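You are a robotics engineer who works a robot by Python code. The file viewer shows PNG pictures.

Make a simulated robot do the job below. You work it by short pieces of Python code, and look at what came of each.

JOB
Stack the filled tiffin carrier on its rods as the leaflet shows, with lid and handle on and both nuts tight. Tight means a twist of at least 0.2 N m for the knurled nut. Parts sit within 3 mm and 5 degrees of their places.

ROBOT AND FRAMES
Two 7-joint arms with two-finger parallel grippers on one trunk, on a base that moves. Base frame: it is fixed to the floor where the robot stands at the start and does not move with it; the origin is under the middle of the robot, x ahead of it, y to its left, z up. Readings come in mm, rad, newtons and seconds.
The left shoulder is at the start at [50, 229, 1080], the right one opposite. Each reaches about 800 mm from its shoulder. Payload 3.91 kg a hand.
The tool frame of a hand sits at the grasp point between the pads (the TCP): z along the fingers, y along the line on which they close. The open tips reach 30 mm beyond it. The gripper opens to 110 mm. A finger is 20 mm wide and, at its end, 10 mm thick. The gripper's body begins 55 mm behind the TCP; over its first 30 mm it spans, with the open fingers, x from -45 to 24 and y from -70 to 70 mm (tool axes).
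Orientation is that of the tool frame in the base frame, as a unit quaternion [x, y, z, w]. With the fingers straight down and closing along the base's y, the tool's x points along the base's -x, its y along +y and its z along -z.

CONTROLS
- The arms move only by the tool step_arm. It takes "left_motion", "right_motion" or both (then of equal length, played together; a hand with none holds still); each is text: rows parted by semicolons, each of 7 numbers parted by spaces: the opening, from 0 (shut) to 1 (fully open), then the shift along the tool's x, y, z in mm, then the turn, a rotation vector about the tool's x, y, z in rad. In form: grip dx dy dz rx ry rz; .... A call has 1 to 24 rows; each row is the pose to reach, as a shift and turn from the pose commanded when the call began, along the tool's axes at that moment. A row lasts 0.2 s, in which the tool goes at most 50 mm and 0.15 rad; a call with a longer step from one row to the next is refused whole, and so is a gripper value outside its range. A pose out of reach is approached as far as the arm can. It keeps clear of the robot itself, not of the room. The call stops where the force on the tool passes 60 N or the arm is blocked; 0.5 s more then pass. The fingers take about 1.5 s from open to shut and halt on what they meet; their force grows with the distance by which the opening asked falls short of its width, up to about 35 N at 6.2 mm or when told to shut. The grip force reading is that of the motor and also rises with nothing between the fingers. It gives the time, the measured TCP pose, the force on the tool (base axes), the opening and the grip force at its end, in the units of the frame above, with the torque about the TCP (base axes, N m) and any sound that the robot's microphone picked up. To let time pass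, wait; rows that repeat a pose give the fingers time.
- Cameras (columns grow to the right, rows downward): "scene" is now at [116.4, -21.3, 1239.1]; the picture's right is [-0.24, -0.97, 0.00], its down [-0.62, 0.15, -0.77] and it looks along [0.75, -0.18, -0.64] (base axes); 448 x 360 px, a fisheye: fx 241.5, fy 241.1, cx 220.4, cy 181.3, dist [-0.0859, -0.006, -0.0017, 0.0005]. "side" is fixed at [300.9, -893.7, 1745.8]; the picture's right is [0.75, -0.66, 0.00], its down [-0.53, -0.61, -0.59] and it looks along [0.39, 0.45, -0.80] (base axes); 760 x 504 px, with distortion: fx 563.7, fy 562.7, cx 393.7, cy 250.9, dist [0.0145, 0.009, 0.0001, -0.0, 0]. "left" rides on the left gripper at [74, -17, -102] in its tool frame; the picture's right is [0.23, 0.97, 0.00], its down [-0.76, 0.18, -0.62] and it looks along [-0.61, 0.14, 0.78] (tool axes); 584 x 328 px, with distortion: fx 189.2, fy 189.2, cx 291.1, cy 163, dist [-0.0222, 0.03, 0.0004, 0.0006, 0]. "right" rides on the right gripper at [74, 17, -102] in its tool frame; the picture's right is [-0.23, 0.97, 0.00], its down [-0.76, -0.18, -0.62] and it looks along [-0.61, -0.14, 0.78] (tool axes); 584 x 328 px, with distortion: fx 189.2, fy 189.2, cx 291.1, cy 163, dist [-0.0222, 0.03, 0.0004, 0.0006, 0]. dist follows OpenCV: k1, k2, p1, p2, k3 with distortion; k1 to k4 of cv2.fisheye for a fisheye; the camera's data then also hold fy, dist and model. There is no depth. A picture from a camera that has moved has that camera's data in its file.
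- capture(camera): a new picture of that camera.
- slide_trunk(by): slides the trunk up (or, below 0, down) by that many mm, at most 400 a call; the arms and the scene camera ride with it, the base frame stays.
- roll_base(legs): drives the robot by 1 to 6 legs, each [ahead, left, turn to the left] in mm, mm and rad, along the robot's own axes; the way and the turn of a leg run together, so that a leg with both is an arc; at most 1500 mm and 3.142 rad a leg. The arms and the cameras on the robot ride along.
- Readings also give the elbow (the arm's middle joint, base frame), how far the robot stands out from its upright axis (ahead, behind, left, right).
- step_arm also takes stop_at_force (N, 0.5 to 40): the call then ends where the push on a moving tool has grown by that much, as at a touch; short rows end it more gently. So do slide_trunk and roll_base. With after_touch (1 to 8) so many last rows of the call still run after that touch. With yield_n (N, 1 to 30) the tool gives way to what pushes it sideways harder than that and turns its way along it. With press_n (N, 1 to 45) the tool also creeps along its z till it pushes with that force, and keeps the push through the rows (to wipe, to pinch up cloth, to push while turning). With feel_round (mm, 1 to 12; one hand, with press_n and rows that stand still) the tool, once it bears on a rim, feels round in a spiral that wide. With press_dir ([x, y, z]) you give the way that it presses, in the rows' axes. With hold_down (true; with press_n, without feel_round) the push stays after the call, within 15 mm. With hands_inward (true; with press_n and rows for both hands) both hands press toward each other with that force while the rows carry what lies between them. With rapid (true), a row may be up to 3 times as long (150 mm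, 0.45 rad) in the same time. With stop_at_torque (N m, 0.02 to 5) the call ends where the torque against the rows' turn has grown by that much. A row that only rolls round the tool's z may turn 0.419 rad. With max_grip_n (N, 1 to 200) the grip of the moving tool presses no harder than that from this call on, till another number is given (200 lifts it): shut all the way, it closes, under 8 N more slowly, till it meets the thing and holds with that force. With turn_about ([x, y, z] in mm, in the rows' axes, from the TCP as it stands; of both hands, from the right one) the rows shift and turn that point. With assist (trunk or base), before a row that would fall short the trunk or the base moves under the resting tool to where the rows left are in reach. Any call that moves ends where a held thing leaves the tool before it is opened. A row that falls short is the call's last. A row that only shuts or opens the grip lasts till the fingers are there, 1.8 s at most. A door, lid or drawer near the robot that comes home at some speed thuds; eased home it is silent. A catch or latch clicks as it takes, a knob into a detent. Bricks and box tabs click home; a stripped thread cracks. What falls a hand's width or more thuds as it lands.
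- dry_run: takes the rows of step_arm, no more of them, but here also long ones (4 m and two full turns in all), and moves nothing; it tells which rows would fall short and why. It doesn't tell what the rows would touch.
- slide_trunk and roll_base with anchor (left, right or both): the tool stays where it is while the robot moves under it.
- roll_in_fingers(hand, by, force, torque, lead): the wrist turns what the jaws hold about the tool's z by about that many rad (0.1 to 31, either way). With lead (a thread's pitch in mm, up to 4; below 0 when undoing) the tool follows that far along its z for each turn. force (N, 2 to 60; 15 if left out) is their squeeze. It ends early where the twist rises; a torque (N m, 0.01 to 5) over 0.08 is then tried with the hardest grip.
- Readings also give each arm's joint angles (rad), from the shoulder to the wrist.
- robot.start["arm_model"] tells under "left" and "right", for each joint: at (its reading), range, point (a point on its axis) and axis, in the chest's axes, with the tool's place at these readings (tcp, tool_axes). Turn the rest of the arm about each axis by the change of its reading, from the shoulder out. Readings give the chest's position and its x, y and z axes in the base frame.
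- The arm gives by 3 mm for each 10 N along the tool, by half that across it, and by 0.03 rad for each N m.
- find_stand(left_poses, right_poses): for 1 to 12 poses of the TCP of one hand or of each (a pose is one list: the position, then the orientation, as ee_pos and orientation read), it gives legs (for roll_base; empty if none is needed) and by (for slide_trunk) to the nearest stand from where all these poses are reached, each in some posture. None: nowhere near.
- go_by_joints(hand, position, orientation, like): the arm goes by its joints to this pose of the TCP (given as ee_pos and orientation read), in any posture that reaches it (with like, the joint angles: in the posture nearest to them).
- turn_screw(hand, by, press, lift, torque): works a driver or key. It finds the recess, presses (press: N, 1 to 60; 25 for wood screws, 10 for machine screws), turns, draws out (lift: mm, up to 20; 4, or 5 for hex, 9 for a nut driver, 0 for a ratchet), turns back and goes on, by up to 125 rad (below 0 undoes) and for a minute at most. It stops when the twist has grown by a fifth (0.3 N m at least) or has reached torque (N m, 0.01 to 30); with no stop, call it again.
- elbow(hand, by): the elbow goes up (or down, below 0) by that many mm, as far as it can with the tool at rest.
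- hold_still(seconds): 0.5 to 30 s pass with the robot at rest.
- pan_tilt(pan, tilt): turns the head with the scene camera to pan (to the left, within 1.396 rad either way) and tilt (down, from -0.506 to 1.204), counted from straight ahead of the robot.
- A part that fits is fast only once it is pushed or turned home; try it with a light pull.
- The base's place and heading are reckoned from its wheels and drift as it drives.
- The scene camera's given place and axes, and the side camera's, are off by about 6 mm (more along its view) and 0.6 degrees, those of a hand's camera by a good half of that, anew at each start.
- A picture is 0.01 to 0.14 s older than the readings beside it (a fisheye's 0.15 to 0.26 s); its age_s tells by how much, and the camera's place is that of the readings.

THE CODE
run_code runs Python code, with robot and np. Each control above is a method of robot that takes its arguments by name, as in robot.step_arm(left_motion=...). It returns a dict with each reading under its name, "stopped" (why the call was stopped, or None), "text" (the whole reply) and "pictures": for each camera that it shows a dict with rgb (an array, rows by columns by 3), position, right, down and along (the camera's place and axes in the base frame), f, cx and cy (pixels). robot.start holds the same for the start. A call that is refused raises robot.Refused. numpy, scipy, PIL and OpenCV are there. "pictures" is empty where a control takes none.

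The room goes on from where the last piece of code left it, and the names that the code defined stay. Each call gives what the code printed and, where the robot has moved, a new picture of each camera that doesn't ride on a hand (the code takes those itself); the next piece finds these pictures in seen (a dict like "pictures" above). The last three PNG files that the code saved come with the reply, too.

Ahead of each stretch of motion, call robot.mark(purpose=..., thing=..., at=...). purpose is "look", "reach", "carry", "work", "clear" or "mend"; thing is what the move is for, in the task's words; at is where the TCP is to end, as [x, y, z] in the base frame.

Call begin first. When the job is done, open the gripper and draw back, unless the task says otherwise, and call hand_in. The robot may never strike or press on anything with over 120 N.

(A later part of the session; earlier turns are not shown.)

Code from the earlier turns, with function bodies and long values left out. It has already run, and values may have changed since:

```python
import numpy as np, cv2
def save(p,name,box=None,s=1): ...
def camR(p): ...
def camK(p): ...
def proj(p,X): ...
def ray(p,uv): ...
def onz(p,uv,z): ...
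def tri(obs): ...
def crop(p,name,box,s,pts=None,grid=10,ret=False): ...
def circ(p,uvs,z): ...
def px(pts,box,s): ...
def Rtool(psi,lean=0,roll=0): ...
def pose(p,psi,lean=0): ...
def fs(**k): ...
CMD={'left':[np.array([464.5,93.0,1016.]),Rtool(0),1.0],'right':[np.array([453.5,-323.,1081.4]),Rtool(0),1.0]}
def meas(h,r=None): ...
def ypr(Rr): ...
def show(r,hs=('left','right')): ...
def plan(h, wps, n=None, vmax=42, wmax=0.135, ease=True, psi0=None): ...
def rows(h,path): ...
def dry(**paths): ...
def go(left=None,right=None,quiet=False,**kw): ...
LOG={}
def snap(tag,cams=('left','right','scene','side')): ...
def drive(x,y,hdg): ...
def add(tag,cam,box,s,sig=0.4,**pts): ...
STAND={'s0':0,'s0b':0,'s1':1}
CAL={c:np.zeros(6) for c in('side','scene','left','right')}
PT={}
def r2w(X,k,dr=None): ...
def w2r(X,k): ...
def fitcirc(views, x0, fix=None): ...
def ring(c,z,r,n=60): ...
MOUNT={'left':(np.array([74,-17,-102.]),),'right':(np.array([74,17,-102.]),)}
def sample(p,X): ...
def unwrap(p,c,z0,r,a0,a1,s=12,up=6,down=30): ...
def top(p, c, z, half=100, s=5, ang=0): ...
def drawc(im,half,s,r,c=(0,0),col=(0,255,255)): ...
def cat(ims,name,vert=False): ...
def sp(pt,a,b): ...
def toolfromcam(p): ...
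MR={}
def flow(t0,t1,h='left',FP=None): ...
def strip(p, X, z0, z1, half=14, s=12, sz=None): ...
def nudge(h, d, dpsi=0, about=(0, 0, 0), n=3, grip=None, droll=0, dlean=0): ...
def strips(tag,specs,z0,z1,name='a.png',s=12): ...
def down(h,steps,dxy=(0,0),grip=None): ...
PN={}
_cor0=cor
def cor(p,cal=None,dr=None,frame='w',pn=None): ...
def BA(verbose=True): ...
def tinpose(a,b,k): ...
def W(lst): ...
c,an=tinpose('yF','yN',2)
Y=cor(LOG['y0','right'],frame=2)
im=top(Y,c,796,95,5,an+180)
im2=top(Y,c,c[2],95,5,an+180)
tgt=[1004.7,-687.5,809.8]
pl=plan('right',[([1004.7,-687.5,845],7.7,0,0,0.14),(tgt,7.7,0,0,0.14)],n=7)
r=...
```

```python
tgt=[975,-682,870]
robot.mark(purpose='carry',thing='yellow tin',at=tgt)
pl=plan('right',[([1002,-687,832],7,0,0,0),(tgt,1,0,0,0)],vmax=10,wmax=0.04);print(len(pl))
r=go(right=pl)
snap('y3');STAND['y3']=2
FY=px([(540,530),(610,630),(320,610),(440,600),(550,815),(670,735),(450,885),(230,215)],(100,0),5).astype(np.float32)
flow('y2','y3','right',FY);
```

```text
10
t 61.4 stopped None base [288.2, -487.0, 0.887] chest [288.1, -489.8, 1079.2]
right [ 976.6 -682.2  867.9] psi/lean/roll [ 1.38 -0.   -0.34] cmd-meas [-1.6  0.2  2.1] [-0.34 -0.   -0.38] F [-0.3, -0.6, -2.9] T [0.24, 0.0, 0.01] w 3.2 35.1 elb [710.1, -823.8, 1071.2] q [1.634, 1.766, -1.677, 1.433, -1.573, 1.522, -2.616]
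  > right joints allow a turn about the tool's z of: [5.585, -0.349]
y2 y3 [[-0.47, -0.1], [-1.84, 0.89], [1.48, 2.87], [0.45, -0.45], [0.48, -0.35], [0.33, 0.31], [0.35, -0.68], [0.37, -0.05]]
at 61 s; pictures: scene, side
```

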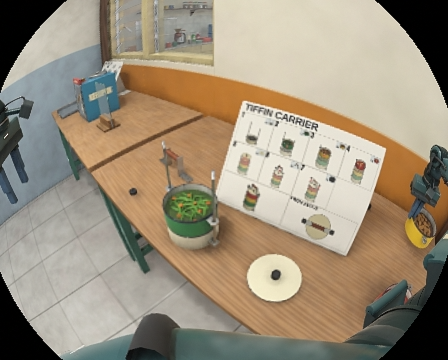

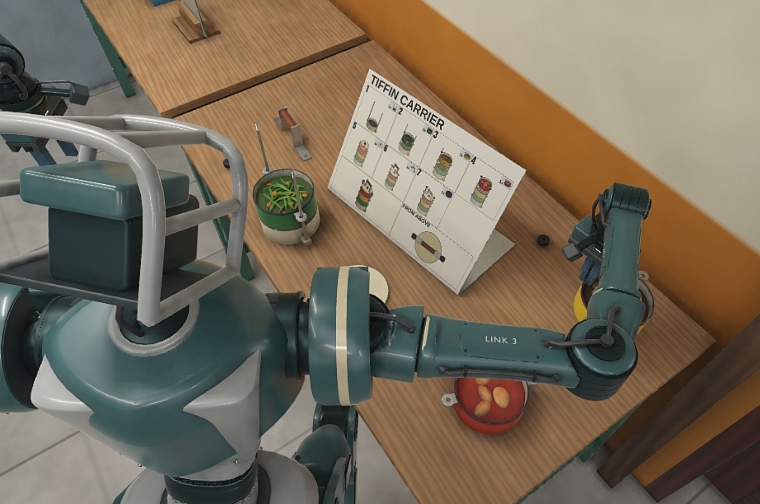

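```python
def carry(h,wps,vmax=13.8,wmax=0.05,psi0=None):
    full=plan(h,wps,n=300,ease=False,psi0=psi0);p0,Q0,g0=CMD[h];full=[(p0,Q0,g0)]+full
    c=np.r_[0,np.cumsum([max(np.linalg.norm(b[0]-a[0])/vmax,(a[1].inv()*b[1]).magnitude()/wmax) for a,b in zip(full,full[1:])])]
    k=int(np.ceil(c[-1]/22));n=int(np.ceil(c[-1]/k+2));w=np.ones(n);w[0]=w[-1]=.3;w[1]=w[-2]=.7
    A=np.array([np.r_[p,ypr(Q),g] for p,Q,g in full]);A[:,3]=np.degrees(np.unwrap(np.radians(A[:,3])))
    segs=[]
    for i in range(k):
        t=(i+np.cumsum(w)/w.sum())*c[-1]/k
        D=np.array([np.interp(t,c,A[:,j]) for j in range(7)]).T
        segs.append([(x[:3],Rtool(*x[3:6]),float(x[6])) for x in D])
    return segs
tgt=[722,-128.1,1010]
segs=carry('right',[([865,-620,930],-28,0,0,0),([770,-480,1000],-65,0,0,0),([733,-330,1062],-90,0,0,0),([722.5,-165,1072],-97,0,0,0),([722,-128.6,1058],-97.5,0,0,0),(tgt,-97.5,0,0,0)])
print([len(s) for s in segs])
robot.mark(purpose='carry',thing='yellow tin',at=tgt)
for i,sg in enumerate(segs):
    r=go(right=sg)
    if r['stopped']: break
    if i<len(segs)-1:
        t='y4%d'%i;snap(t,('right',));STAND[t]=2
snap('y5');STAND['y5']=2
flow('y3','y5','right',FY)
rL,rR=w2r(PT['rodLtop'],2),w2r(PT['rodRtop'],2)
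strips('y5',((rL,('s2:side','side','scene','right')),(rR,('side','scene'))),930,1005,s=11)
```

```text
[21, 21, 21]
t 66.1 stopped None base [288.2, -487.0, 0.887] chest [288.6, -489.4, 1079.8]
right [ 802.7 -545.5  968.6] psi/lean/roll [-49.95   0.21   0.1 ] cmd-meas [-0.2  0.8  2.4] [-0.1  -0.21 -0.25] F [-0.5, -0.5, -4.0] T [0.14, -0.15, 0.0] w 3.2 35.5 elb [714.1, -820.0, 1073.8] q [1.756, 1.751, -1.442, 2.171, -1.417, 1.847, -0.949]
  > right joints allow a turn about the tool's z of: [3.84, -1.92]
t 70.7 stopped None base [288.2, -487.0, 0.887] chest [289.0, -488.4, 1082.3]
right [ 732.  -326.6 1061.6] psi/lean/roll [-89.68  -0.08  -0.08] cmd-meas [0.6 0.8 0.9] [ 0.08  0.08 -0.61] F [0.7, -0.2, -4.2] T [0.02, -0.16, -0.02] w 3.2 35.0 elb [796.5, -605.9, 1161.3] q [1.97, 0.937, -1.513, 1.869, -1.223, 1.859, 0.297]
  > right joints allow a turn about the tool's z of: [2.793, -3.316]
t 75.4 stopped None base [288.2, -487.0, 0.887] chest [289.5, -489.6, 1080.8]
right [ 720.8 -129.1 1009.6] psi/lean/roll [-97.29   0.08   0.09] cmd-meas [1.2 1.  0.4] [-0.09 -0.08 -0.21] F [0.2, -0.1, -3.7] T [-0.02, -0.22, -0.02] w 3.2 35.2 elb [745.6, -426.0, 1156.8] q [1.831, 0.339, -1.623, 1.171, -1.356, 1.695, 0.279]
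  > right joints allow a turn about the tool's z of: [2.793, -3.142]
y3 y5 [[26.44, -37.31], [1.26, -0.52], [-4.57, -16.34], [-17.81, 33.31], [4.8, 3.36], [-1.16, 0.63], [-0.16, 1.29], [-0.27, 0.53]]
side [ 0.92 -0.4 ]
side [ 0.92 -0.4 ]
scene [ 0.79 -0.61]
right [0.19 0.98]
side [ 0.89 -0.45]
scene [ 0.62 -0.78]
at 75 s; pictures: scene, side, a.png
```

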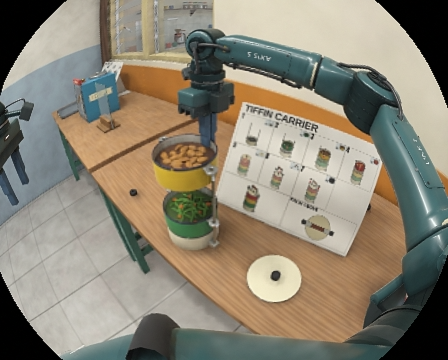

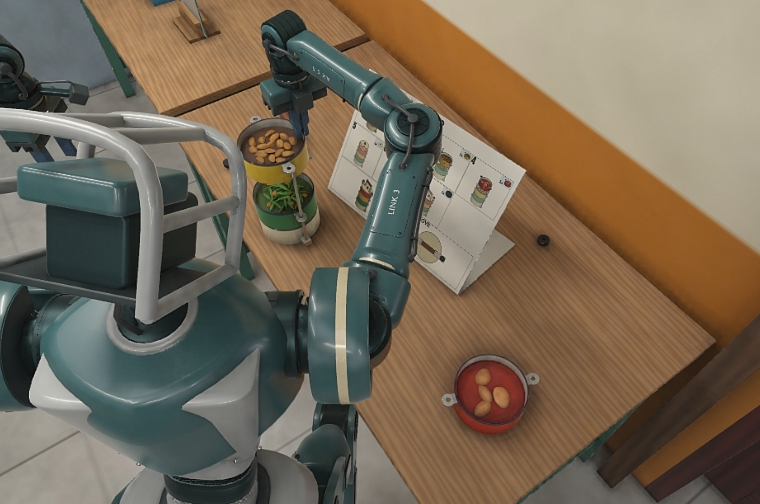

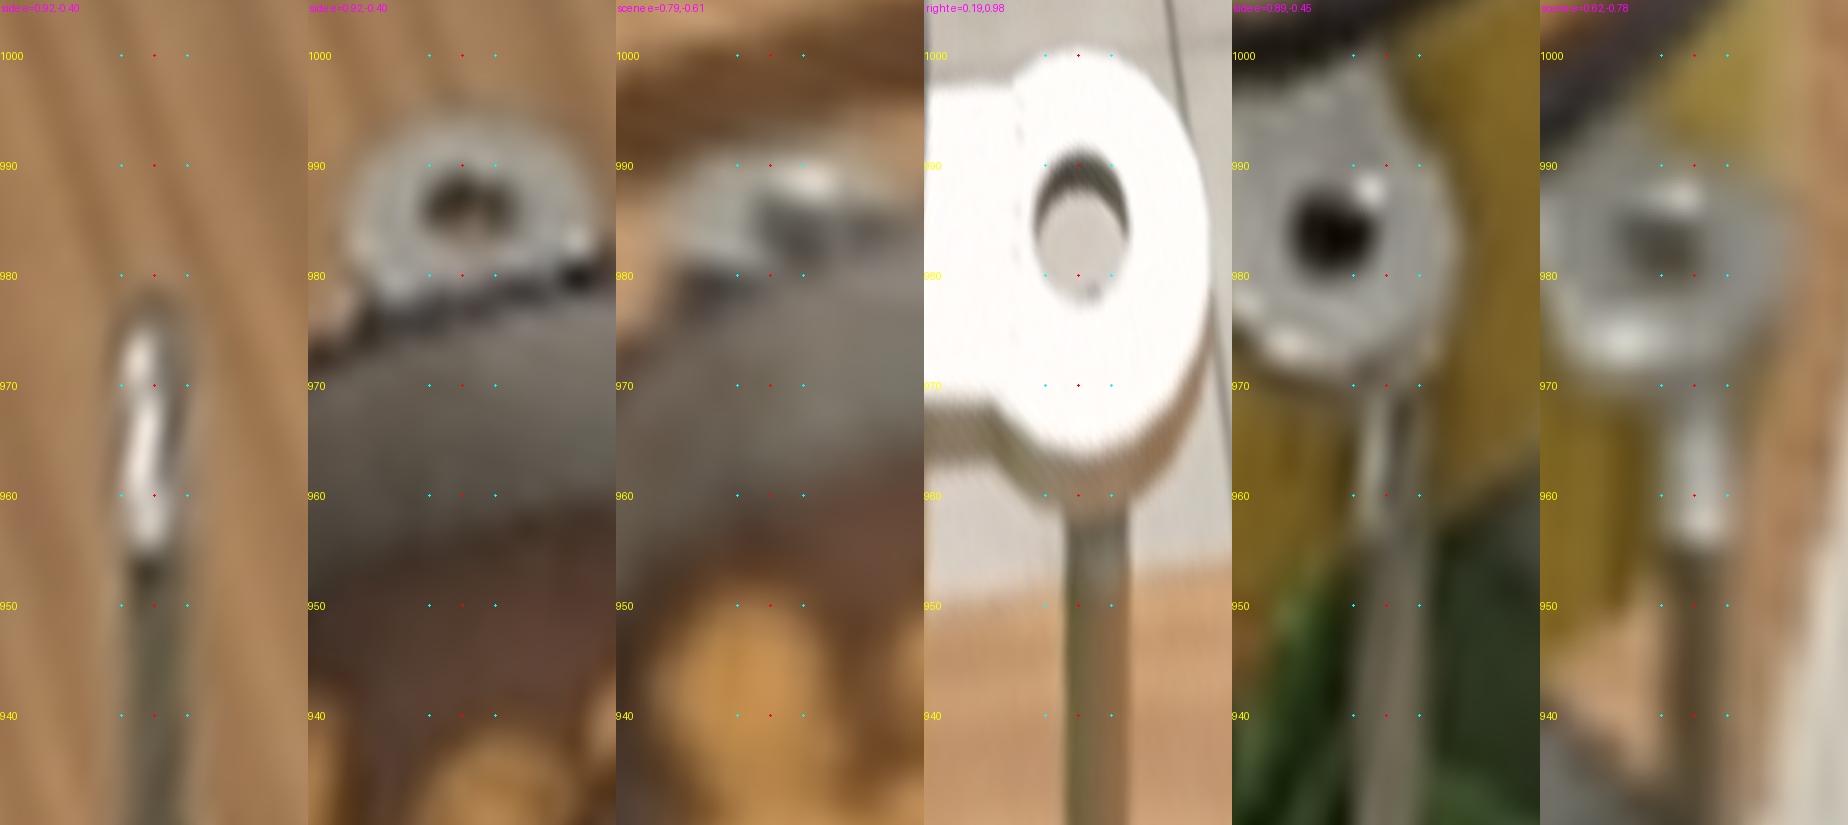

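```python
pl=nudge('right',[2.98,1.16,-2.8],2.41,about=(0,-64,22))
robot.mark(purpose='carry',thing='yellow tin',at=pl[-1][0].tolist())
r=go(right=pl)
snap('y6');STAND['y6']=2
strips('y6',((rL,('s2:side','side','scene','right')),(rR,('side','scene'))),930,1005,s=11)
```

```text
t 76.2 stopped None base [288.2, -487.0, 0.887] chest [289.5, -489.6, 1080.8]
right [ 723.6 -125.2 1005.2] psi/lean/roll [-94.78  -0.07  -0.25] cmd-meas [1.7 0.9 2. ] [ 0.09  0.24 -0.31] F [1.1, -0.3, -3.1] T [0.01, -0.21, -0.03] w 3.2 34.8 elb [742.8, -425.1, 1152.9] q [1.824, 0.326, -1.627, 1.148, -1.365, 1.695, 0.22]
  > right joints allow a turn about the tool's z of: [2.793, -3.142]
side [ 0.92 -0.4 ]
side [ 0.92 -0.4 ]
scene [ 0.79 -0.61]
right [0.14 0.99]
side [ 0.89 -0.45]
scene [ 0.62 -0.78]
at 76 s; pictures: scene, side, a.png
```

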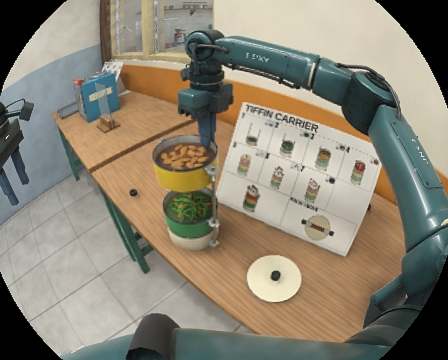

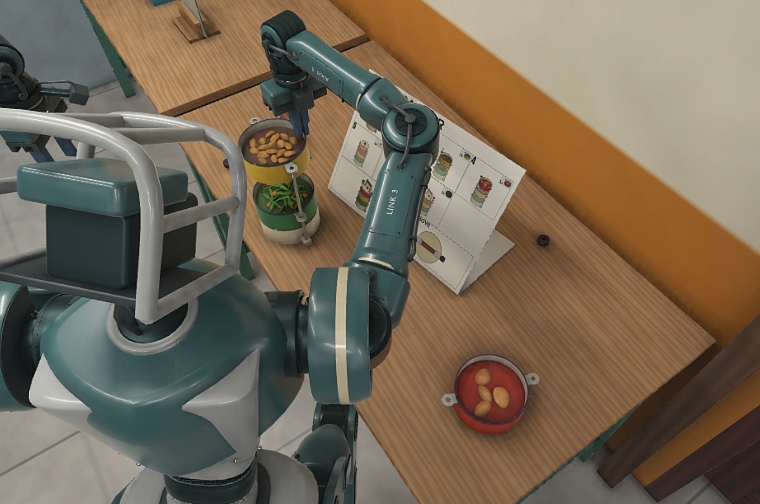

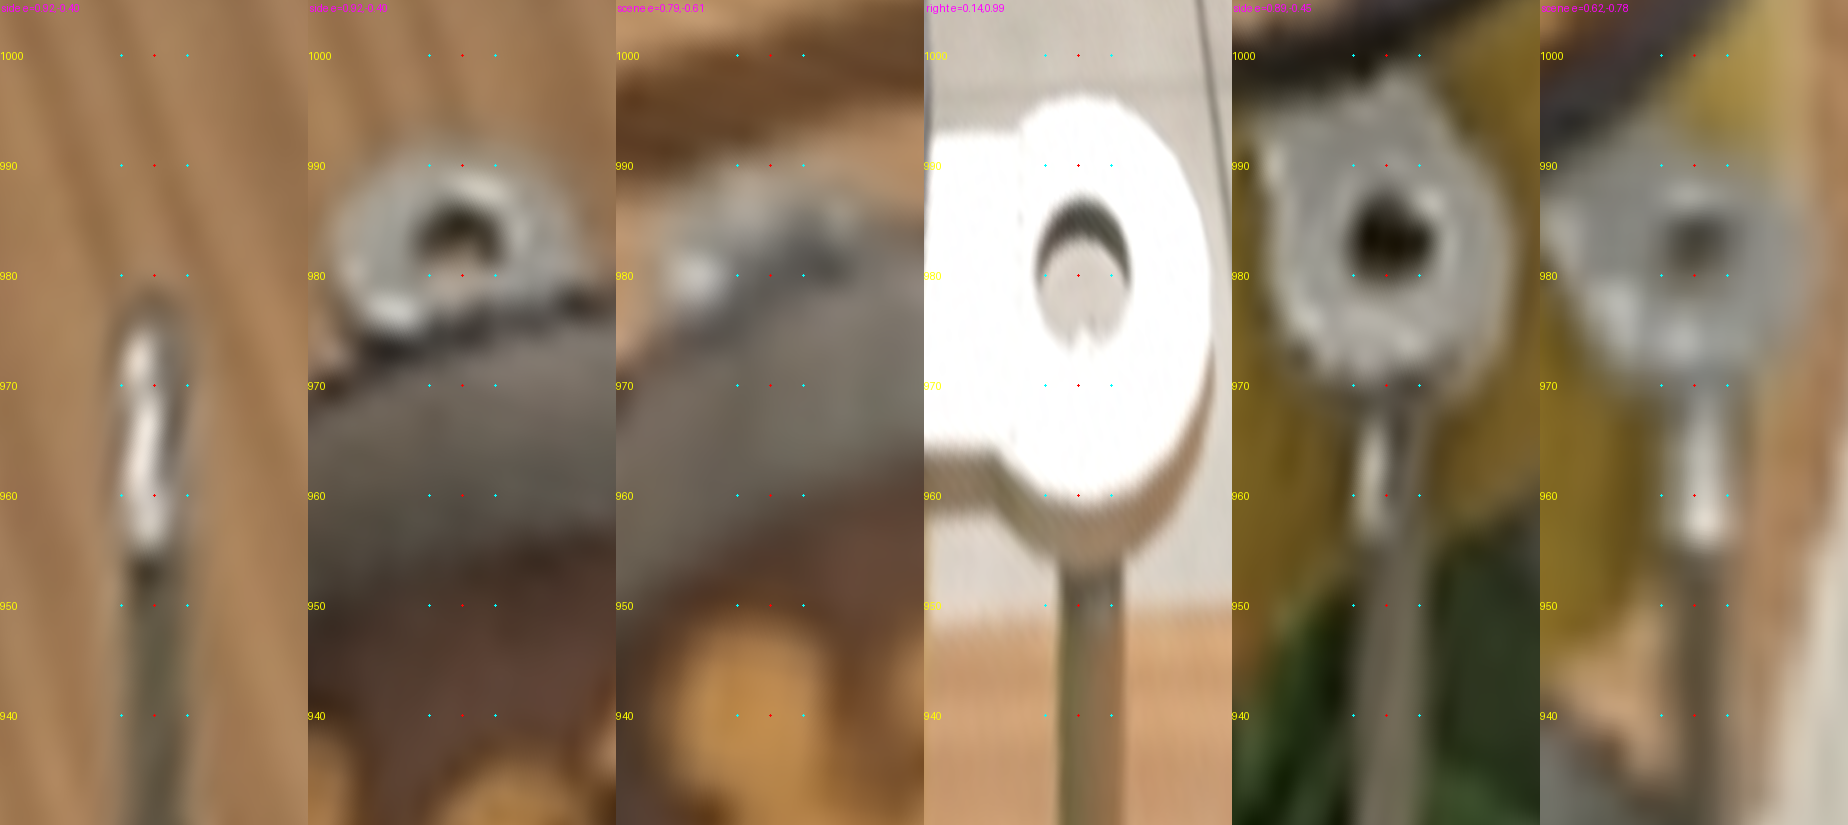

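```python
pl=[(p+np.array([0.6,0.6,0]),Q,g) for p,Q,g in down('right',[1,1.5,2,2,3,4]+[6.3]*11+[3,2.2,1.6,1.6,1.6,1.6,1.6])]
robot.mark(purpose='carry',thing='yellow tin',at=[725.9,-123.7,915])
r=go(right=pl,stop_at_force=4)
snap('y7');STAND['y7']=2
print(toolfromcam(LOG['y7','right'])[0])
crop(LOG['y7','right'],'l.png',(70,0,320,150),5)
crop(LOG['y7','side'],'a.png',(230,110,340,260),7)
crop(LOG['y7','scene'],'b.png',(130,130,240,260),8)
```

```text
t 82.2 stopped stopped in row 24 (right hand): the force on the tool changed by as much as was asked; the commanded pose now lies on the row's line, as far along as the tool got base [288.2, -487.0, 0.887] chest [289.4, -489.7, 1080.8]
right [ 723.5 -125.1  915. ] psi/lean/roll [-94.78   0.     0.  ] cmd-meas [0. 0. 0.] [0. 0. 0.] F [-1.1, 0.0, -2.1] T [0.02, -0.05, 0.05] w 3.2 35.4 elb [755.7, -423.4, 1109.3] q [1.679, 0.354, -1.679, 1.216, -1.45, 1.539, 0.248]
  > right joints allow a turn about the tool's z of: [2.793, -3.142]
  > stopped in row 24 (right hand): the force on the tool changed by as much as was asked; the commanded pose now lies on the row's line, as far along as the tool got
[ 725.64409159 -126.009307    912.86774563]
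at 82 s; pictures: scene, side, l.png, a.png, b.png
```

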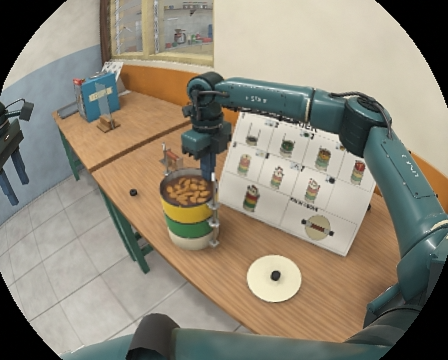

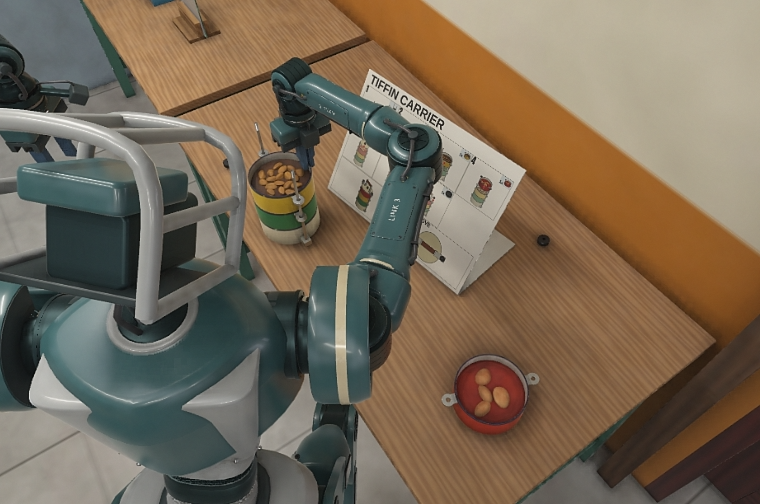

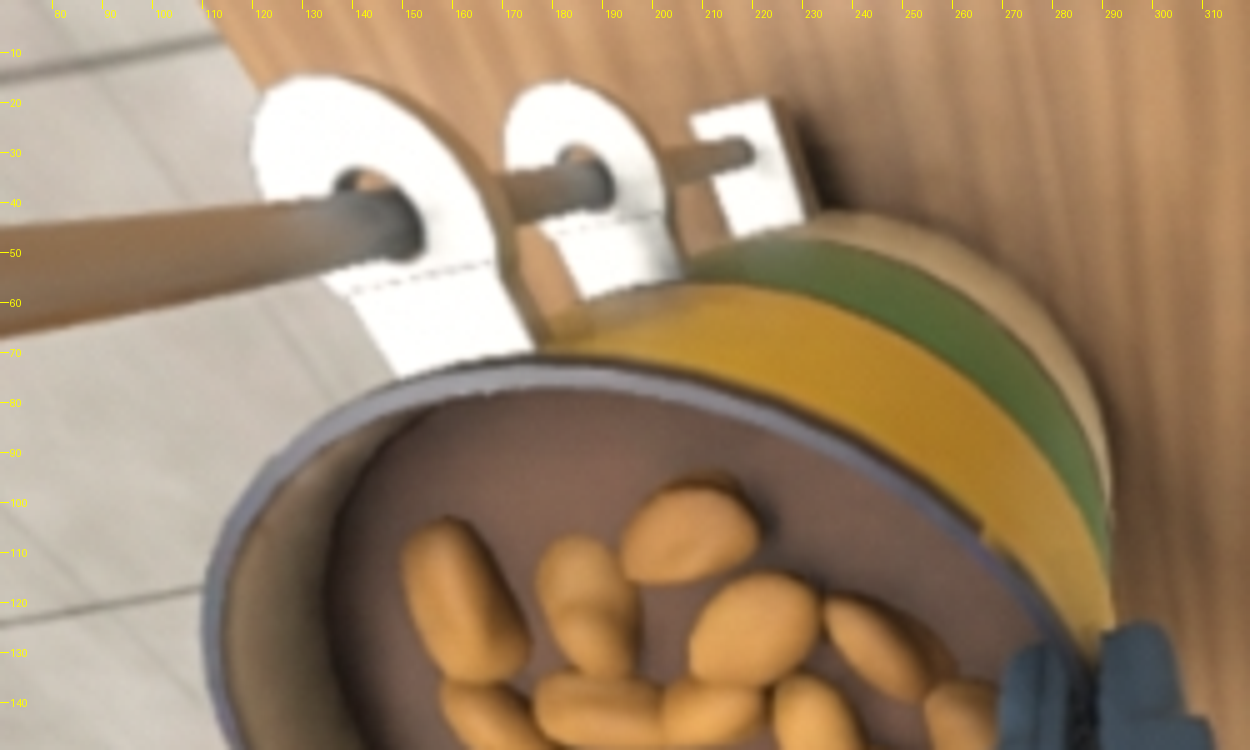

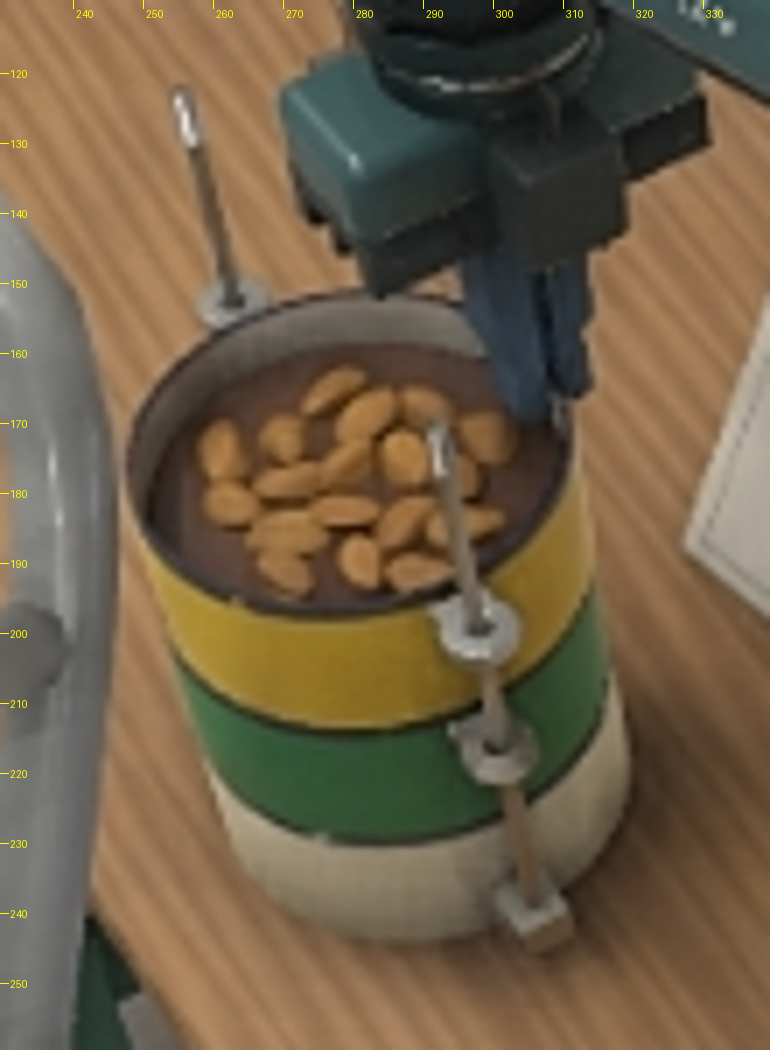

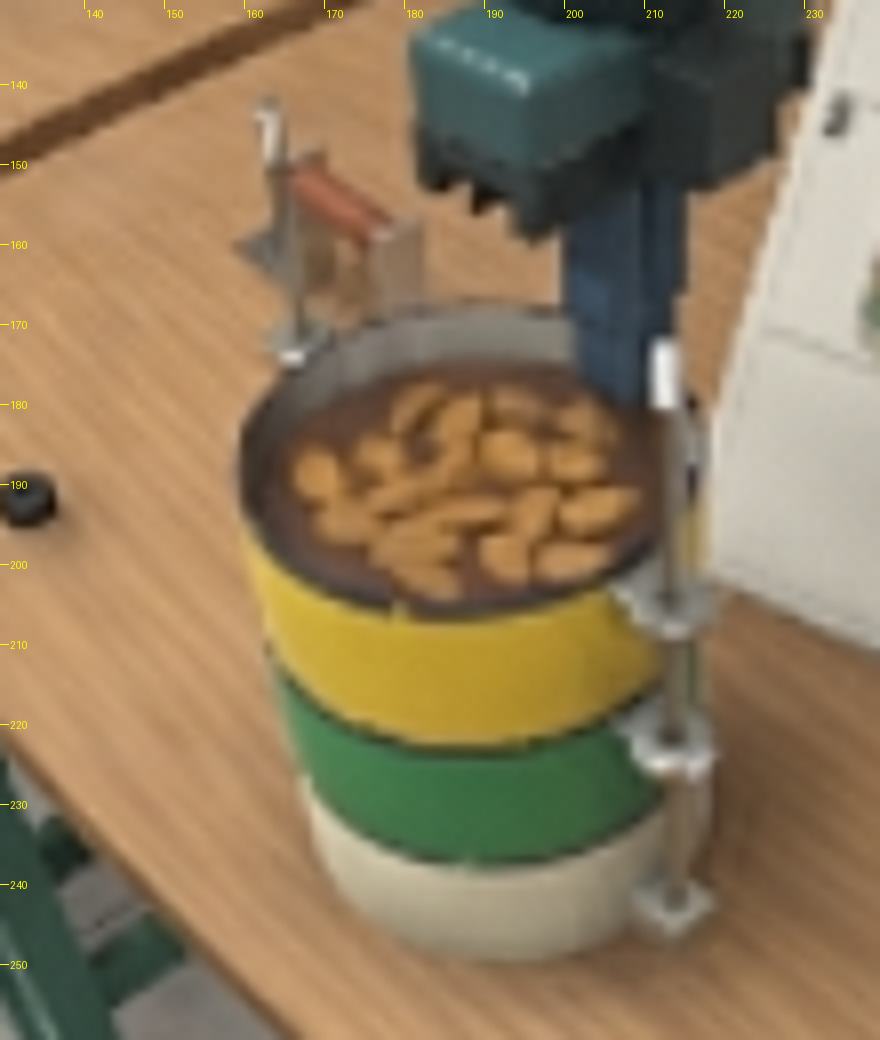

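```python
p,Q,_=CMD['right'];CMD['right'][2]=0.15
tgt=[721.2,-650.6,885]
pl=[(p,Q,0.15)]+plan('right',[([726,-128,965],-95,0,0,0.15),([750,-270,995],-85,0,0,0.15),([765,-520,950],-50,0,0,0.15),(tgt,-26.3,0,0,0.15)])
print(len(pl))
rr=robot.dry_run(right_motion=rows('right',pl+[(np.array([721.2,-650.6,808]),pl[-1][1],0.15)]));print(rr['text'])
if 'every row' in rr['text']:
    robot.mark(purpose='reach',thing='red tin',at=tgt)
    r=go(right=pl)
    snap('r0');STAND['r0']=2
    crop(LOG['r0','right'],'r.png',(100,0,390,220),5)
    crop(LOG['r0','side'],'a.png',(230,110,340,260),7)
```

```text
18
every row is in reach
t 86.4 stopped None base [288.2, -487.0, 0.887] chest [289.4, -488.4, 1078.5]
right [ 717.4 -650.3  884.4] psi/lean/roll [-26.35   0.03  -0.11] cmd-meas [ 3.8 -0.3  0.6] [-0.11  0.03  0.05] F [0.0, 0.2, -0.2] T [-0.01, 0.01, 0.01] w 16.4 0.2 elb [551.6, -900.6, 1052.4] q [1.696, 2.344, -1.649, 2.51, -1.613, 1.644, -1.632]
  > right joints allow a turn about the tool's z of: [4.538, -1.222]
at 86 s; pictures: scene, side, r.png, a.png
```

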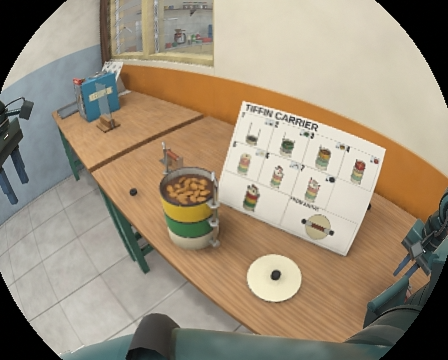

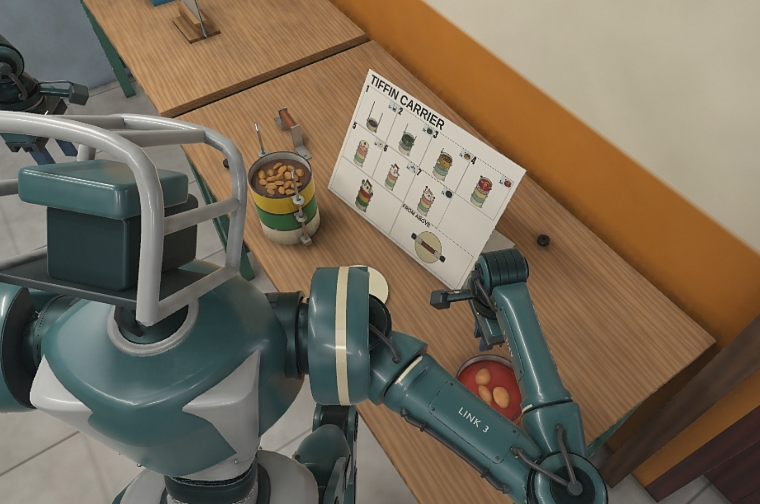

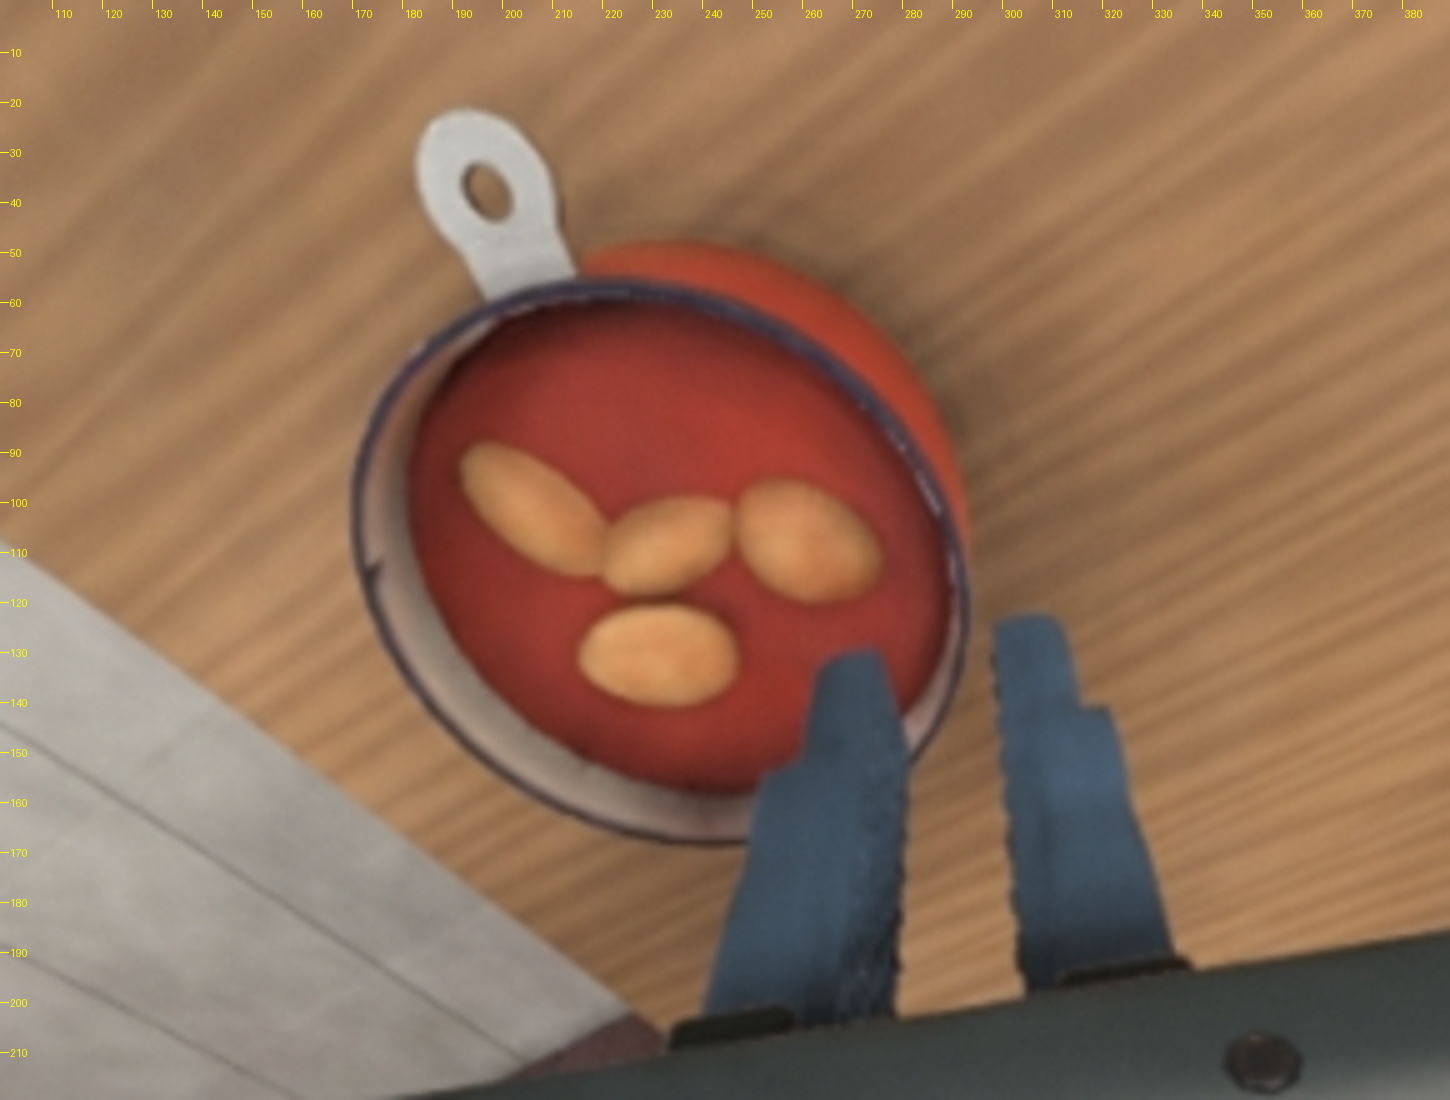

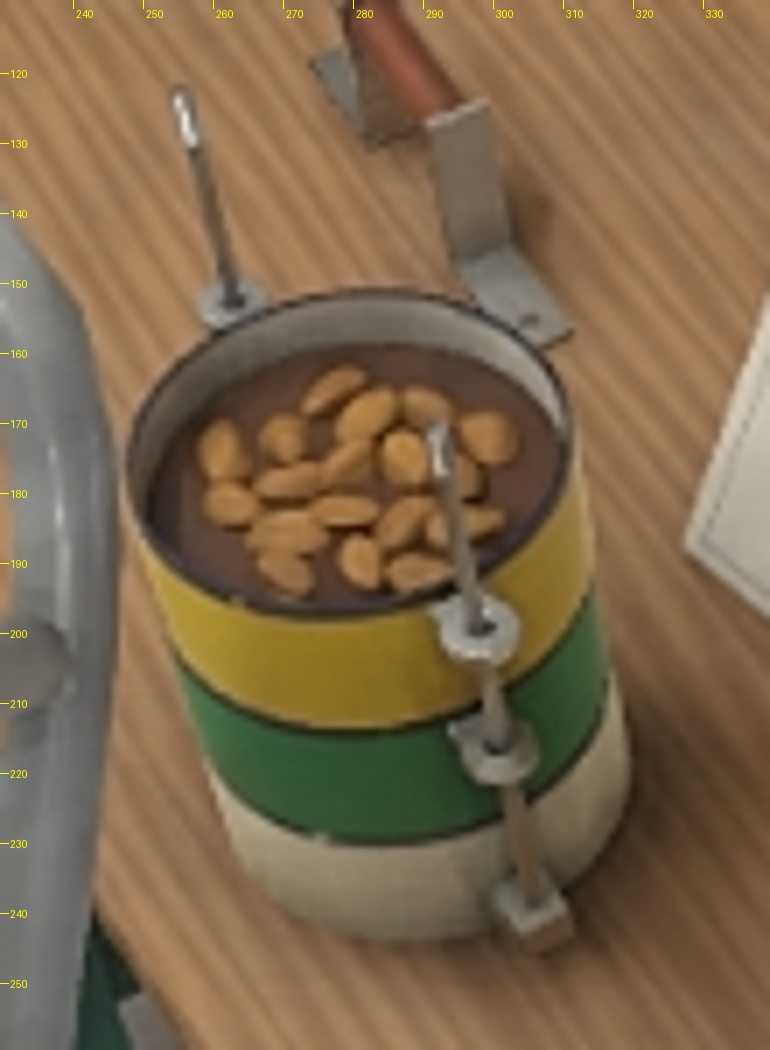

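```python
add('r0','right',(100,0),5,0.3,redN=(487,192))
s=BA(False)
c,an=tinpose('redF','redN',2);print(c,an)
Y=cor(LOG['r0','right'],frame=2)
im=top(Y,c,796,95,5,an+180);drawc(im,95,5,65.5);drawc(im,95,5,62.5)
im2=top(Y,c,c[2],95,5,an+180);drawc(im2,95,5,4,(0,-80.2))
cat([im,im2],'a.png')
print(toolfromcam(LOG['r0','right'])[0],PN['r0','right'])
```

```text
[ 692.61143104 -708.11182555  789.05584893] -26.213195868884135
[ 719.12285881 -651.96203233  884.57213373] [ 0.09471722  0.15424968 -0.07451487  0.00005541 -0.00003375  0.00000075]
at 86 s; pictures: a.png
```

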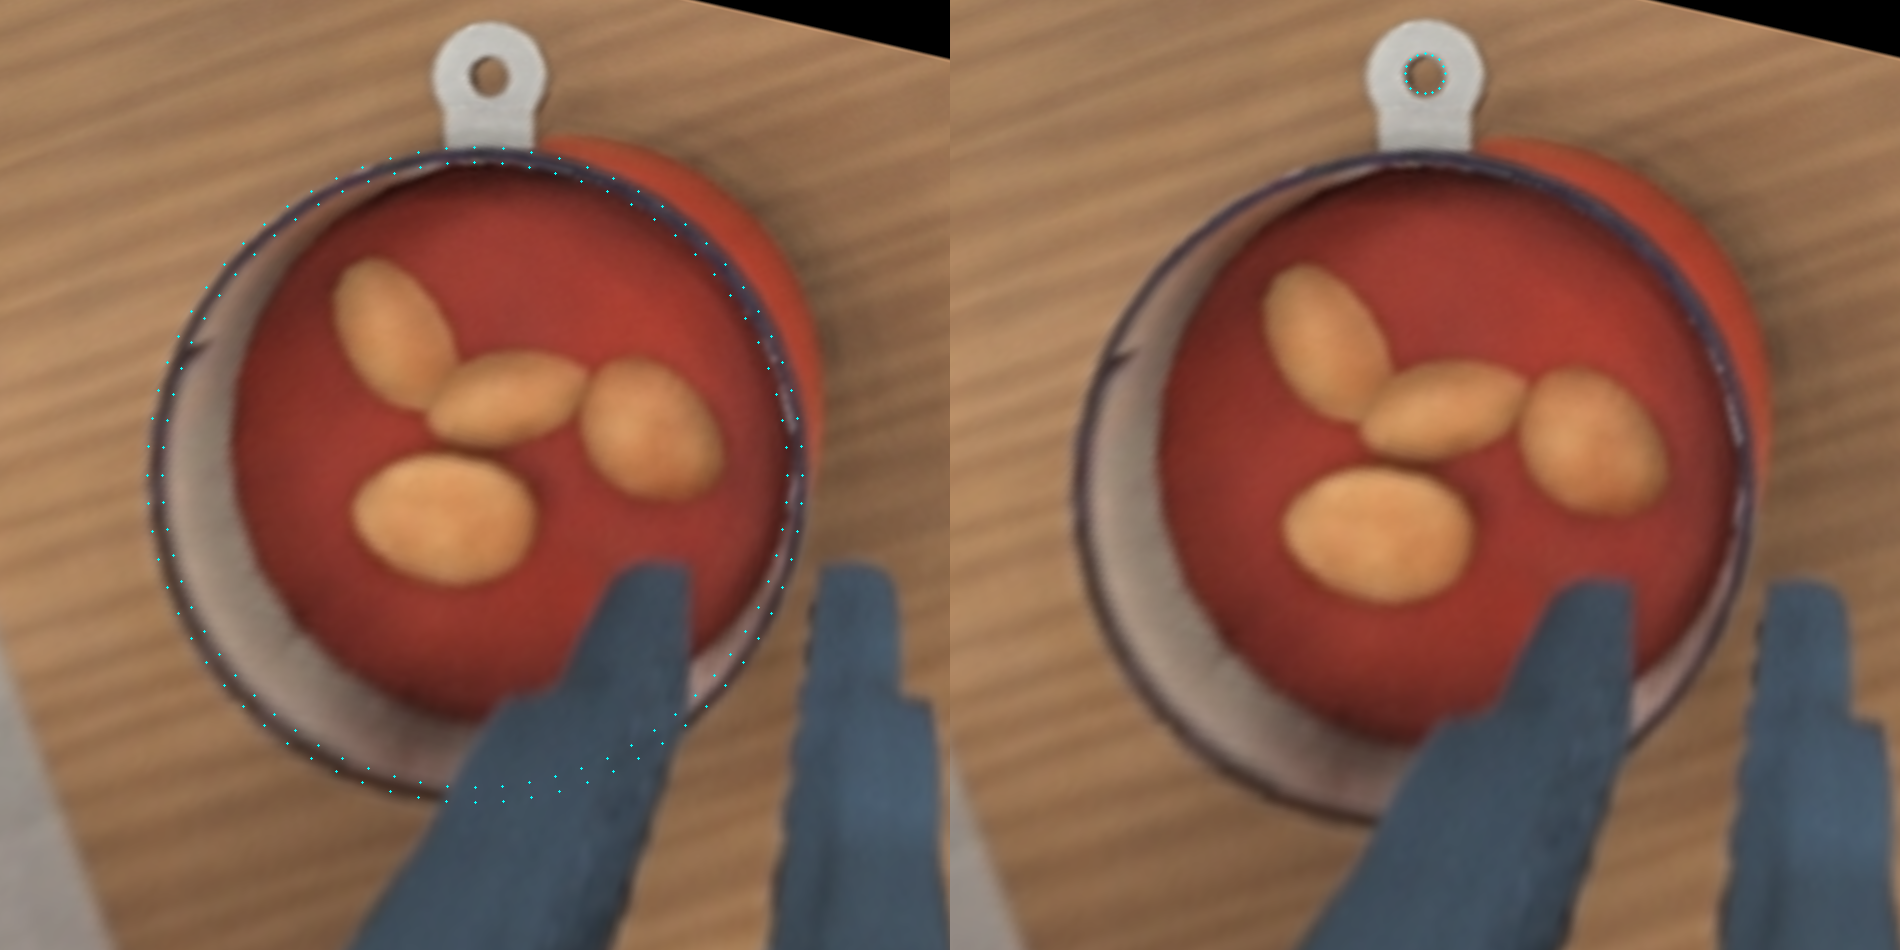

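```python
tgt=[723.0,-649.2,810.8]
robot.mark(purpose='reach',thing='red tin',at=tgt)
pl=plan('right',[([723,-649.2,845],-26.2,0,0,0.15),(tgt,-26.2,0,0,0.15)],n=7)
r=go(right=pl)
snap('r1',('right',));STAND['r1']=2
if -0.5<r['right_contact_force'][2]<6:
    p,Q,_=CMD['right'];r=go(right=[(p,Q,0.0)]*2)
    snap('r2',('right',));STAND['r2']=2
    crop(LOG['r2','right'],'r.png',(100,0,390,220),5)
else: crop(LOG['r1','right'],'r.png',(100,0,390,220),5)
```

```text
t 88.1 stopped None base [288.2, -487.0, 0.887] chest [288.4, -488.8, 1081.1]
right [ 725.  -648.7  810.2] psi/lean/roll [-26.49  -0.06  -0.25] cmd-meas [-2.  -0.5  0.6] [-0.2   0.16  0.29] F [-0.9, -1.1, 1.9] T [-0.05, 0.0, 0.02] w 16.4 0.4 elb [561.5, -897.9, 1049.9] q [1.676, 2.306, -1.979, 2.447, -1.873, 1.412, -1.618]
  > right joints allow a turn about the tool's z of: [4.712, -1.396]
t 88.9 stopped None base [288.2, -487.0, 0.887] chest [288.5, -488.8, 1081.1]
right [ 724.9 -648.6  810.2] psi/lean/roll [-26.49  -0.09  -0.14] cmd-meas [-1.9 -0.6  0.6] [-0.09  0.14  0.29] F [-0.2, -0.1, -0.1] T [-0.04, 0.06, -0.05] w 3.3 34.9 elb [561.5, -897.9, 1049.9] q [1.674, 2.304, -1.979, 2.447, -1.873, 1.414, -1.614]
  > right joints allow a turn about the tool's z of: [4.712, -1.396]
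at 89 s; pictures: scene, side, r.png
```

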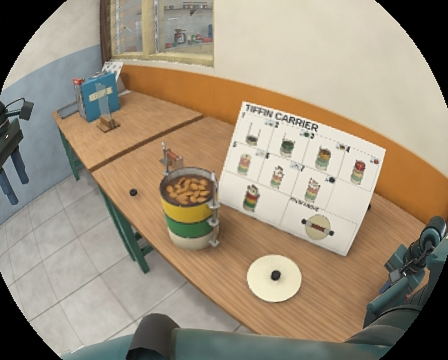

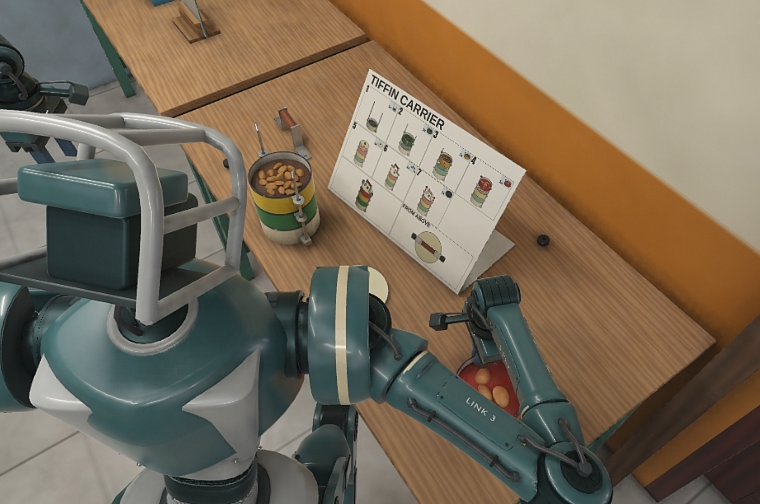

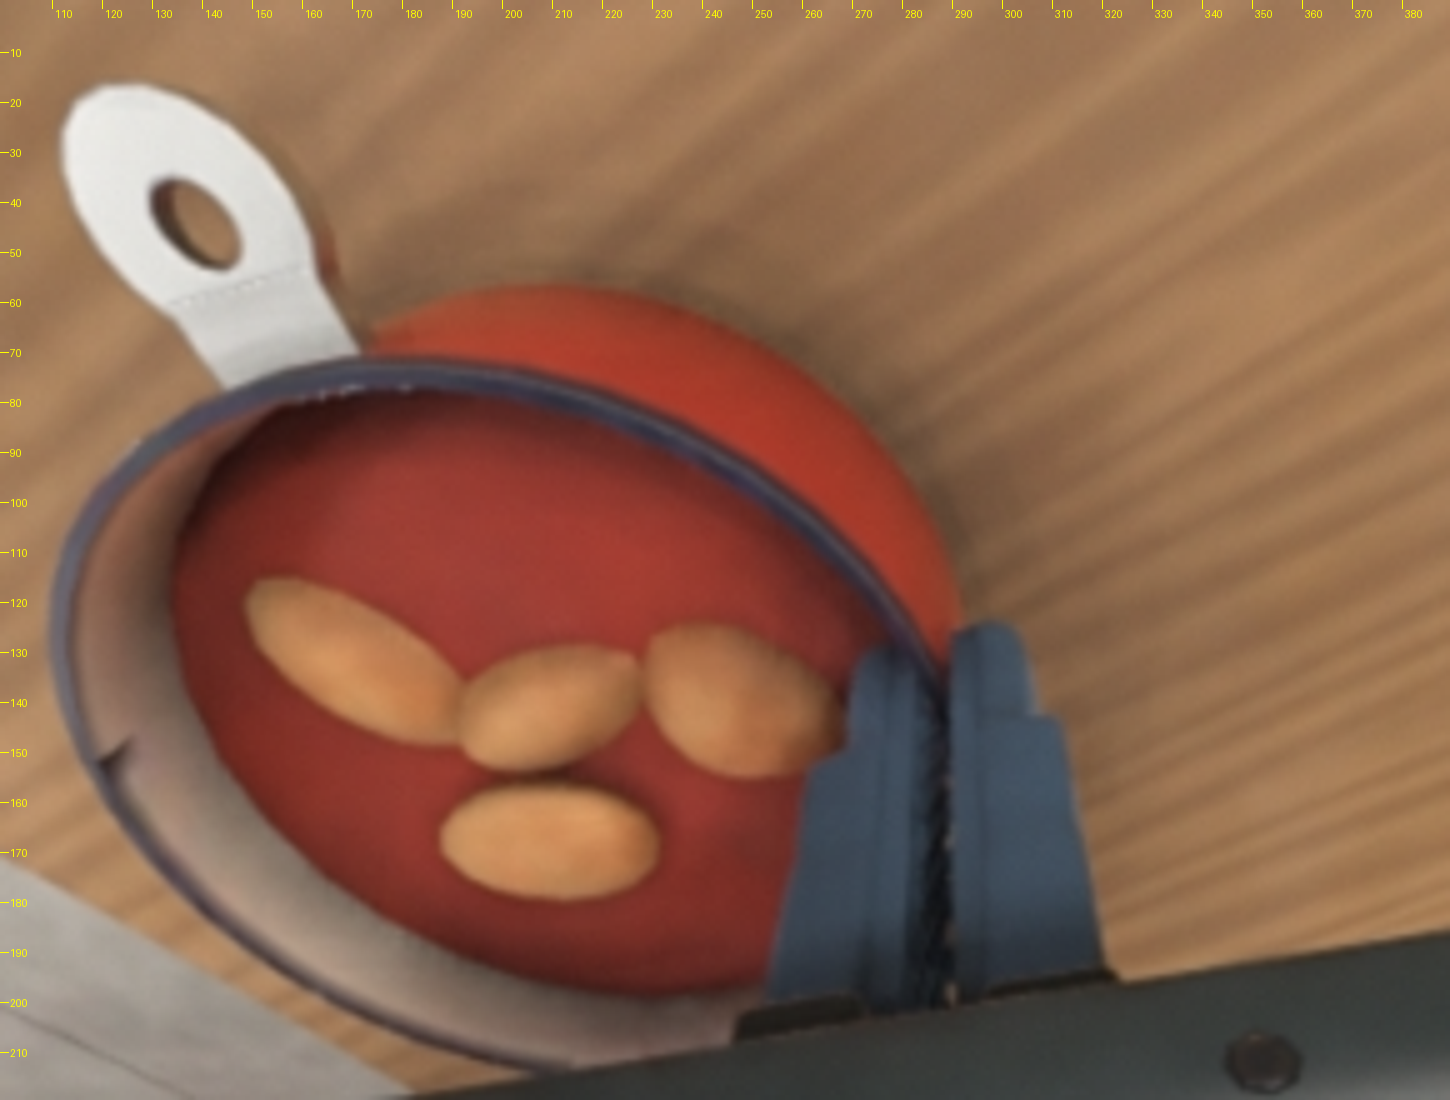

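```python
def toolcam(h):
    p=dict(LOG['s0',h]);p['position']=MOUNT[h][0];p['right'],p['down'],p['along']=MR[h];p['tag']='s0'
    return _cor0(p)
TCr=toolcam('right');TCl=toolcam('left')
hy,hr=onz(TCr,px([(230,215),(196,224)],(100,0),5),21.5);print(hy,hr)
dang=np.degrees(np.arctan2(hr[1]+64.3,hr[0])-np.arctan2(hy[1]+64.3,hy[0]));print(dang)
tgt=[745,-628,866]
robot.mark(purpose='carry',thing='red tin',at=tgt)
pl=plan('right',[([727,-646,832],-27,0,0,0),(tgt,-33,0,0,0)],vmax=10,wmax=0.04);print(len(pl))
r=go(right=pl)
snap('r3');STAND['r3']=2
FR=px([(196,224),(110,755),(462,705),(640,680),(250,600),(560,780),(850,580)],(100,0),5).astype(np.float32)
flow('r2','r3','right',FR);
```

```text
[ 81.75263854 -60.61789168  21.5       ] [ 81.75643033 -64.76994577  21.5       ]
-2.9081770712994572
9
t 91.0 stopped None base [288.2, -487.0, 0.887] chest [289.3, -488.4, 1082.2]
right [ 746.5 -628.6  864.2] psi/lean/roll [-32.88   0.11   0.03] cmd-meas [-1.5  0.6  1.8] [-0.03 -0.11 -0.12] F [-0.7, 0.8, -2.8] T [0.18, -0.13, -0.01] w 3.3 35.5 elb [598.8, -891.7, 1050.1] q [1.749, 2.201, -1.792, 2.423, -1.696, 1.599, -1.456]
  > right joints allow a turn about the tool's z of: [4.538, -1.571]
r2 r3 [[0.6, 0.27], [2.42, -1.3], [-0.07, -0.5], [0.49, -0.69], [0.2, -0.96], [3.81, -0.56], [170.63, 224.88]]
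at 91 s; pictures: scene, side
```

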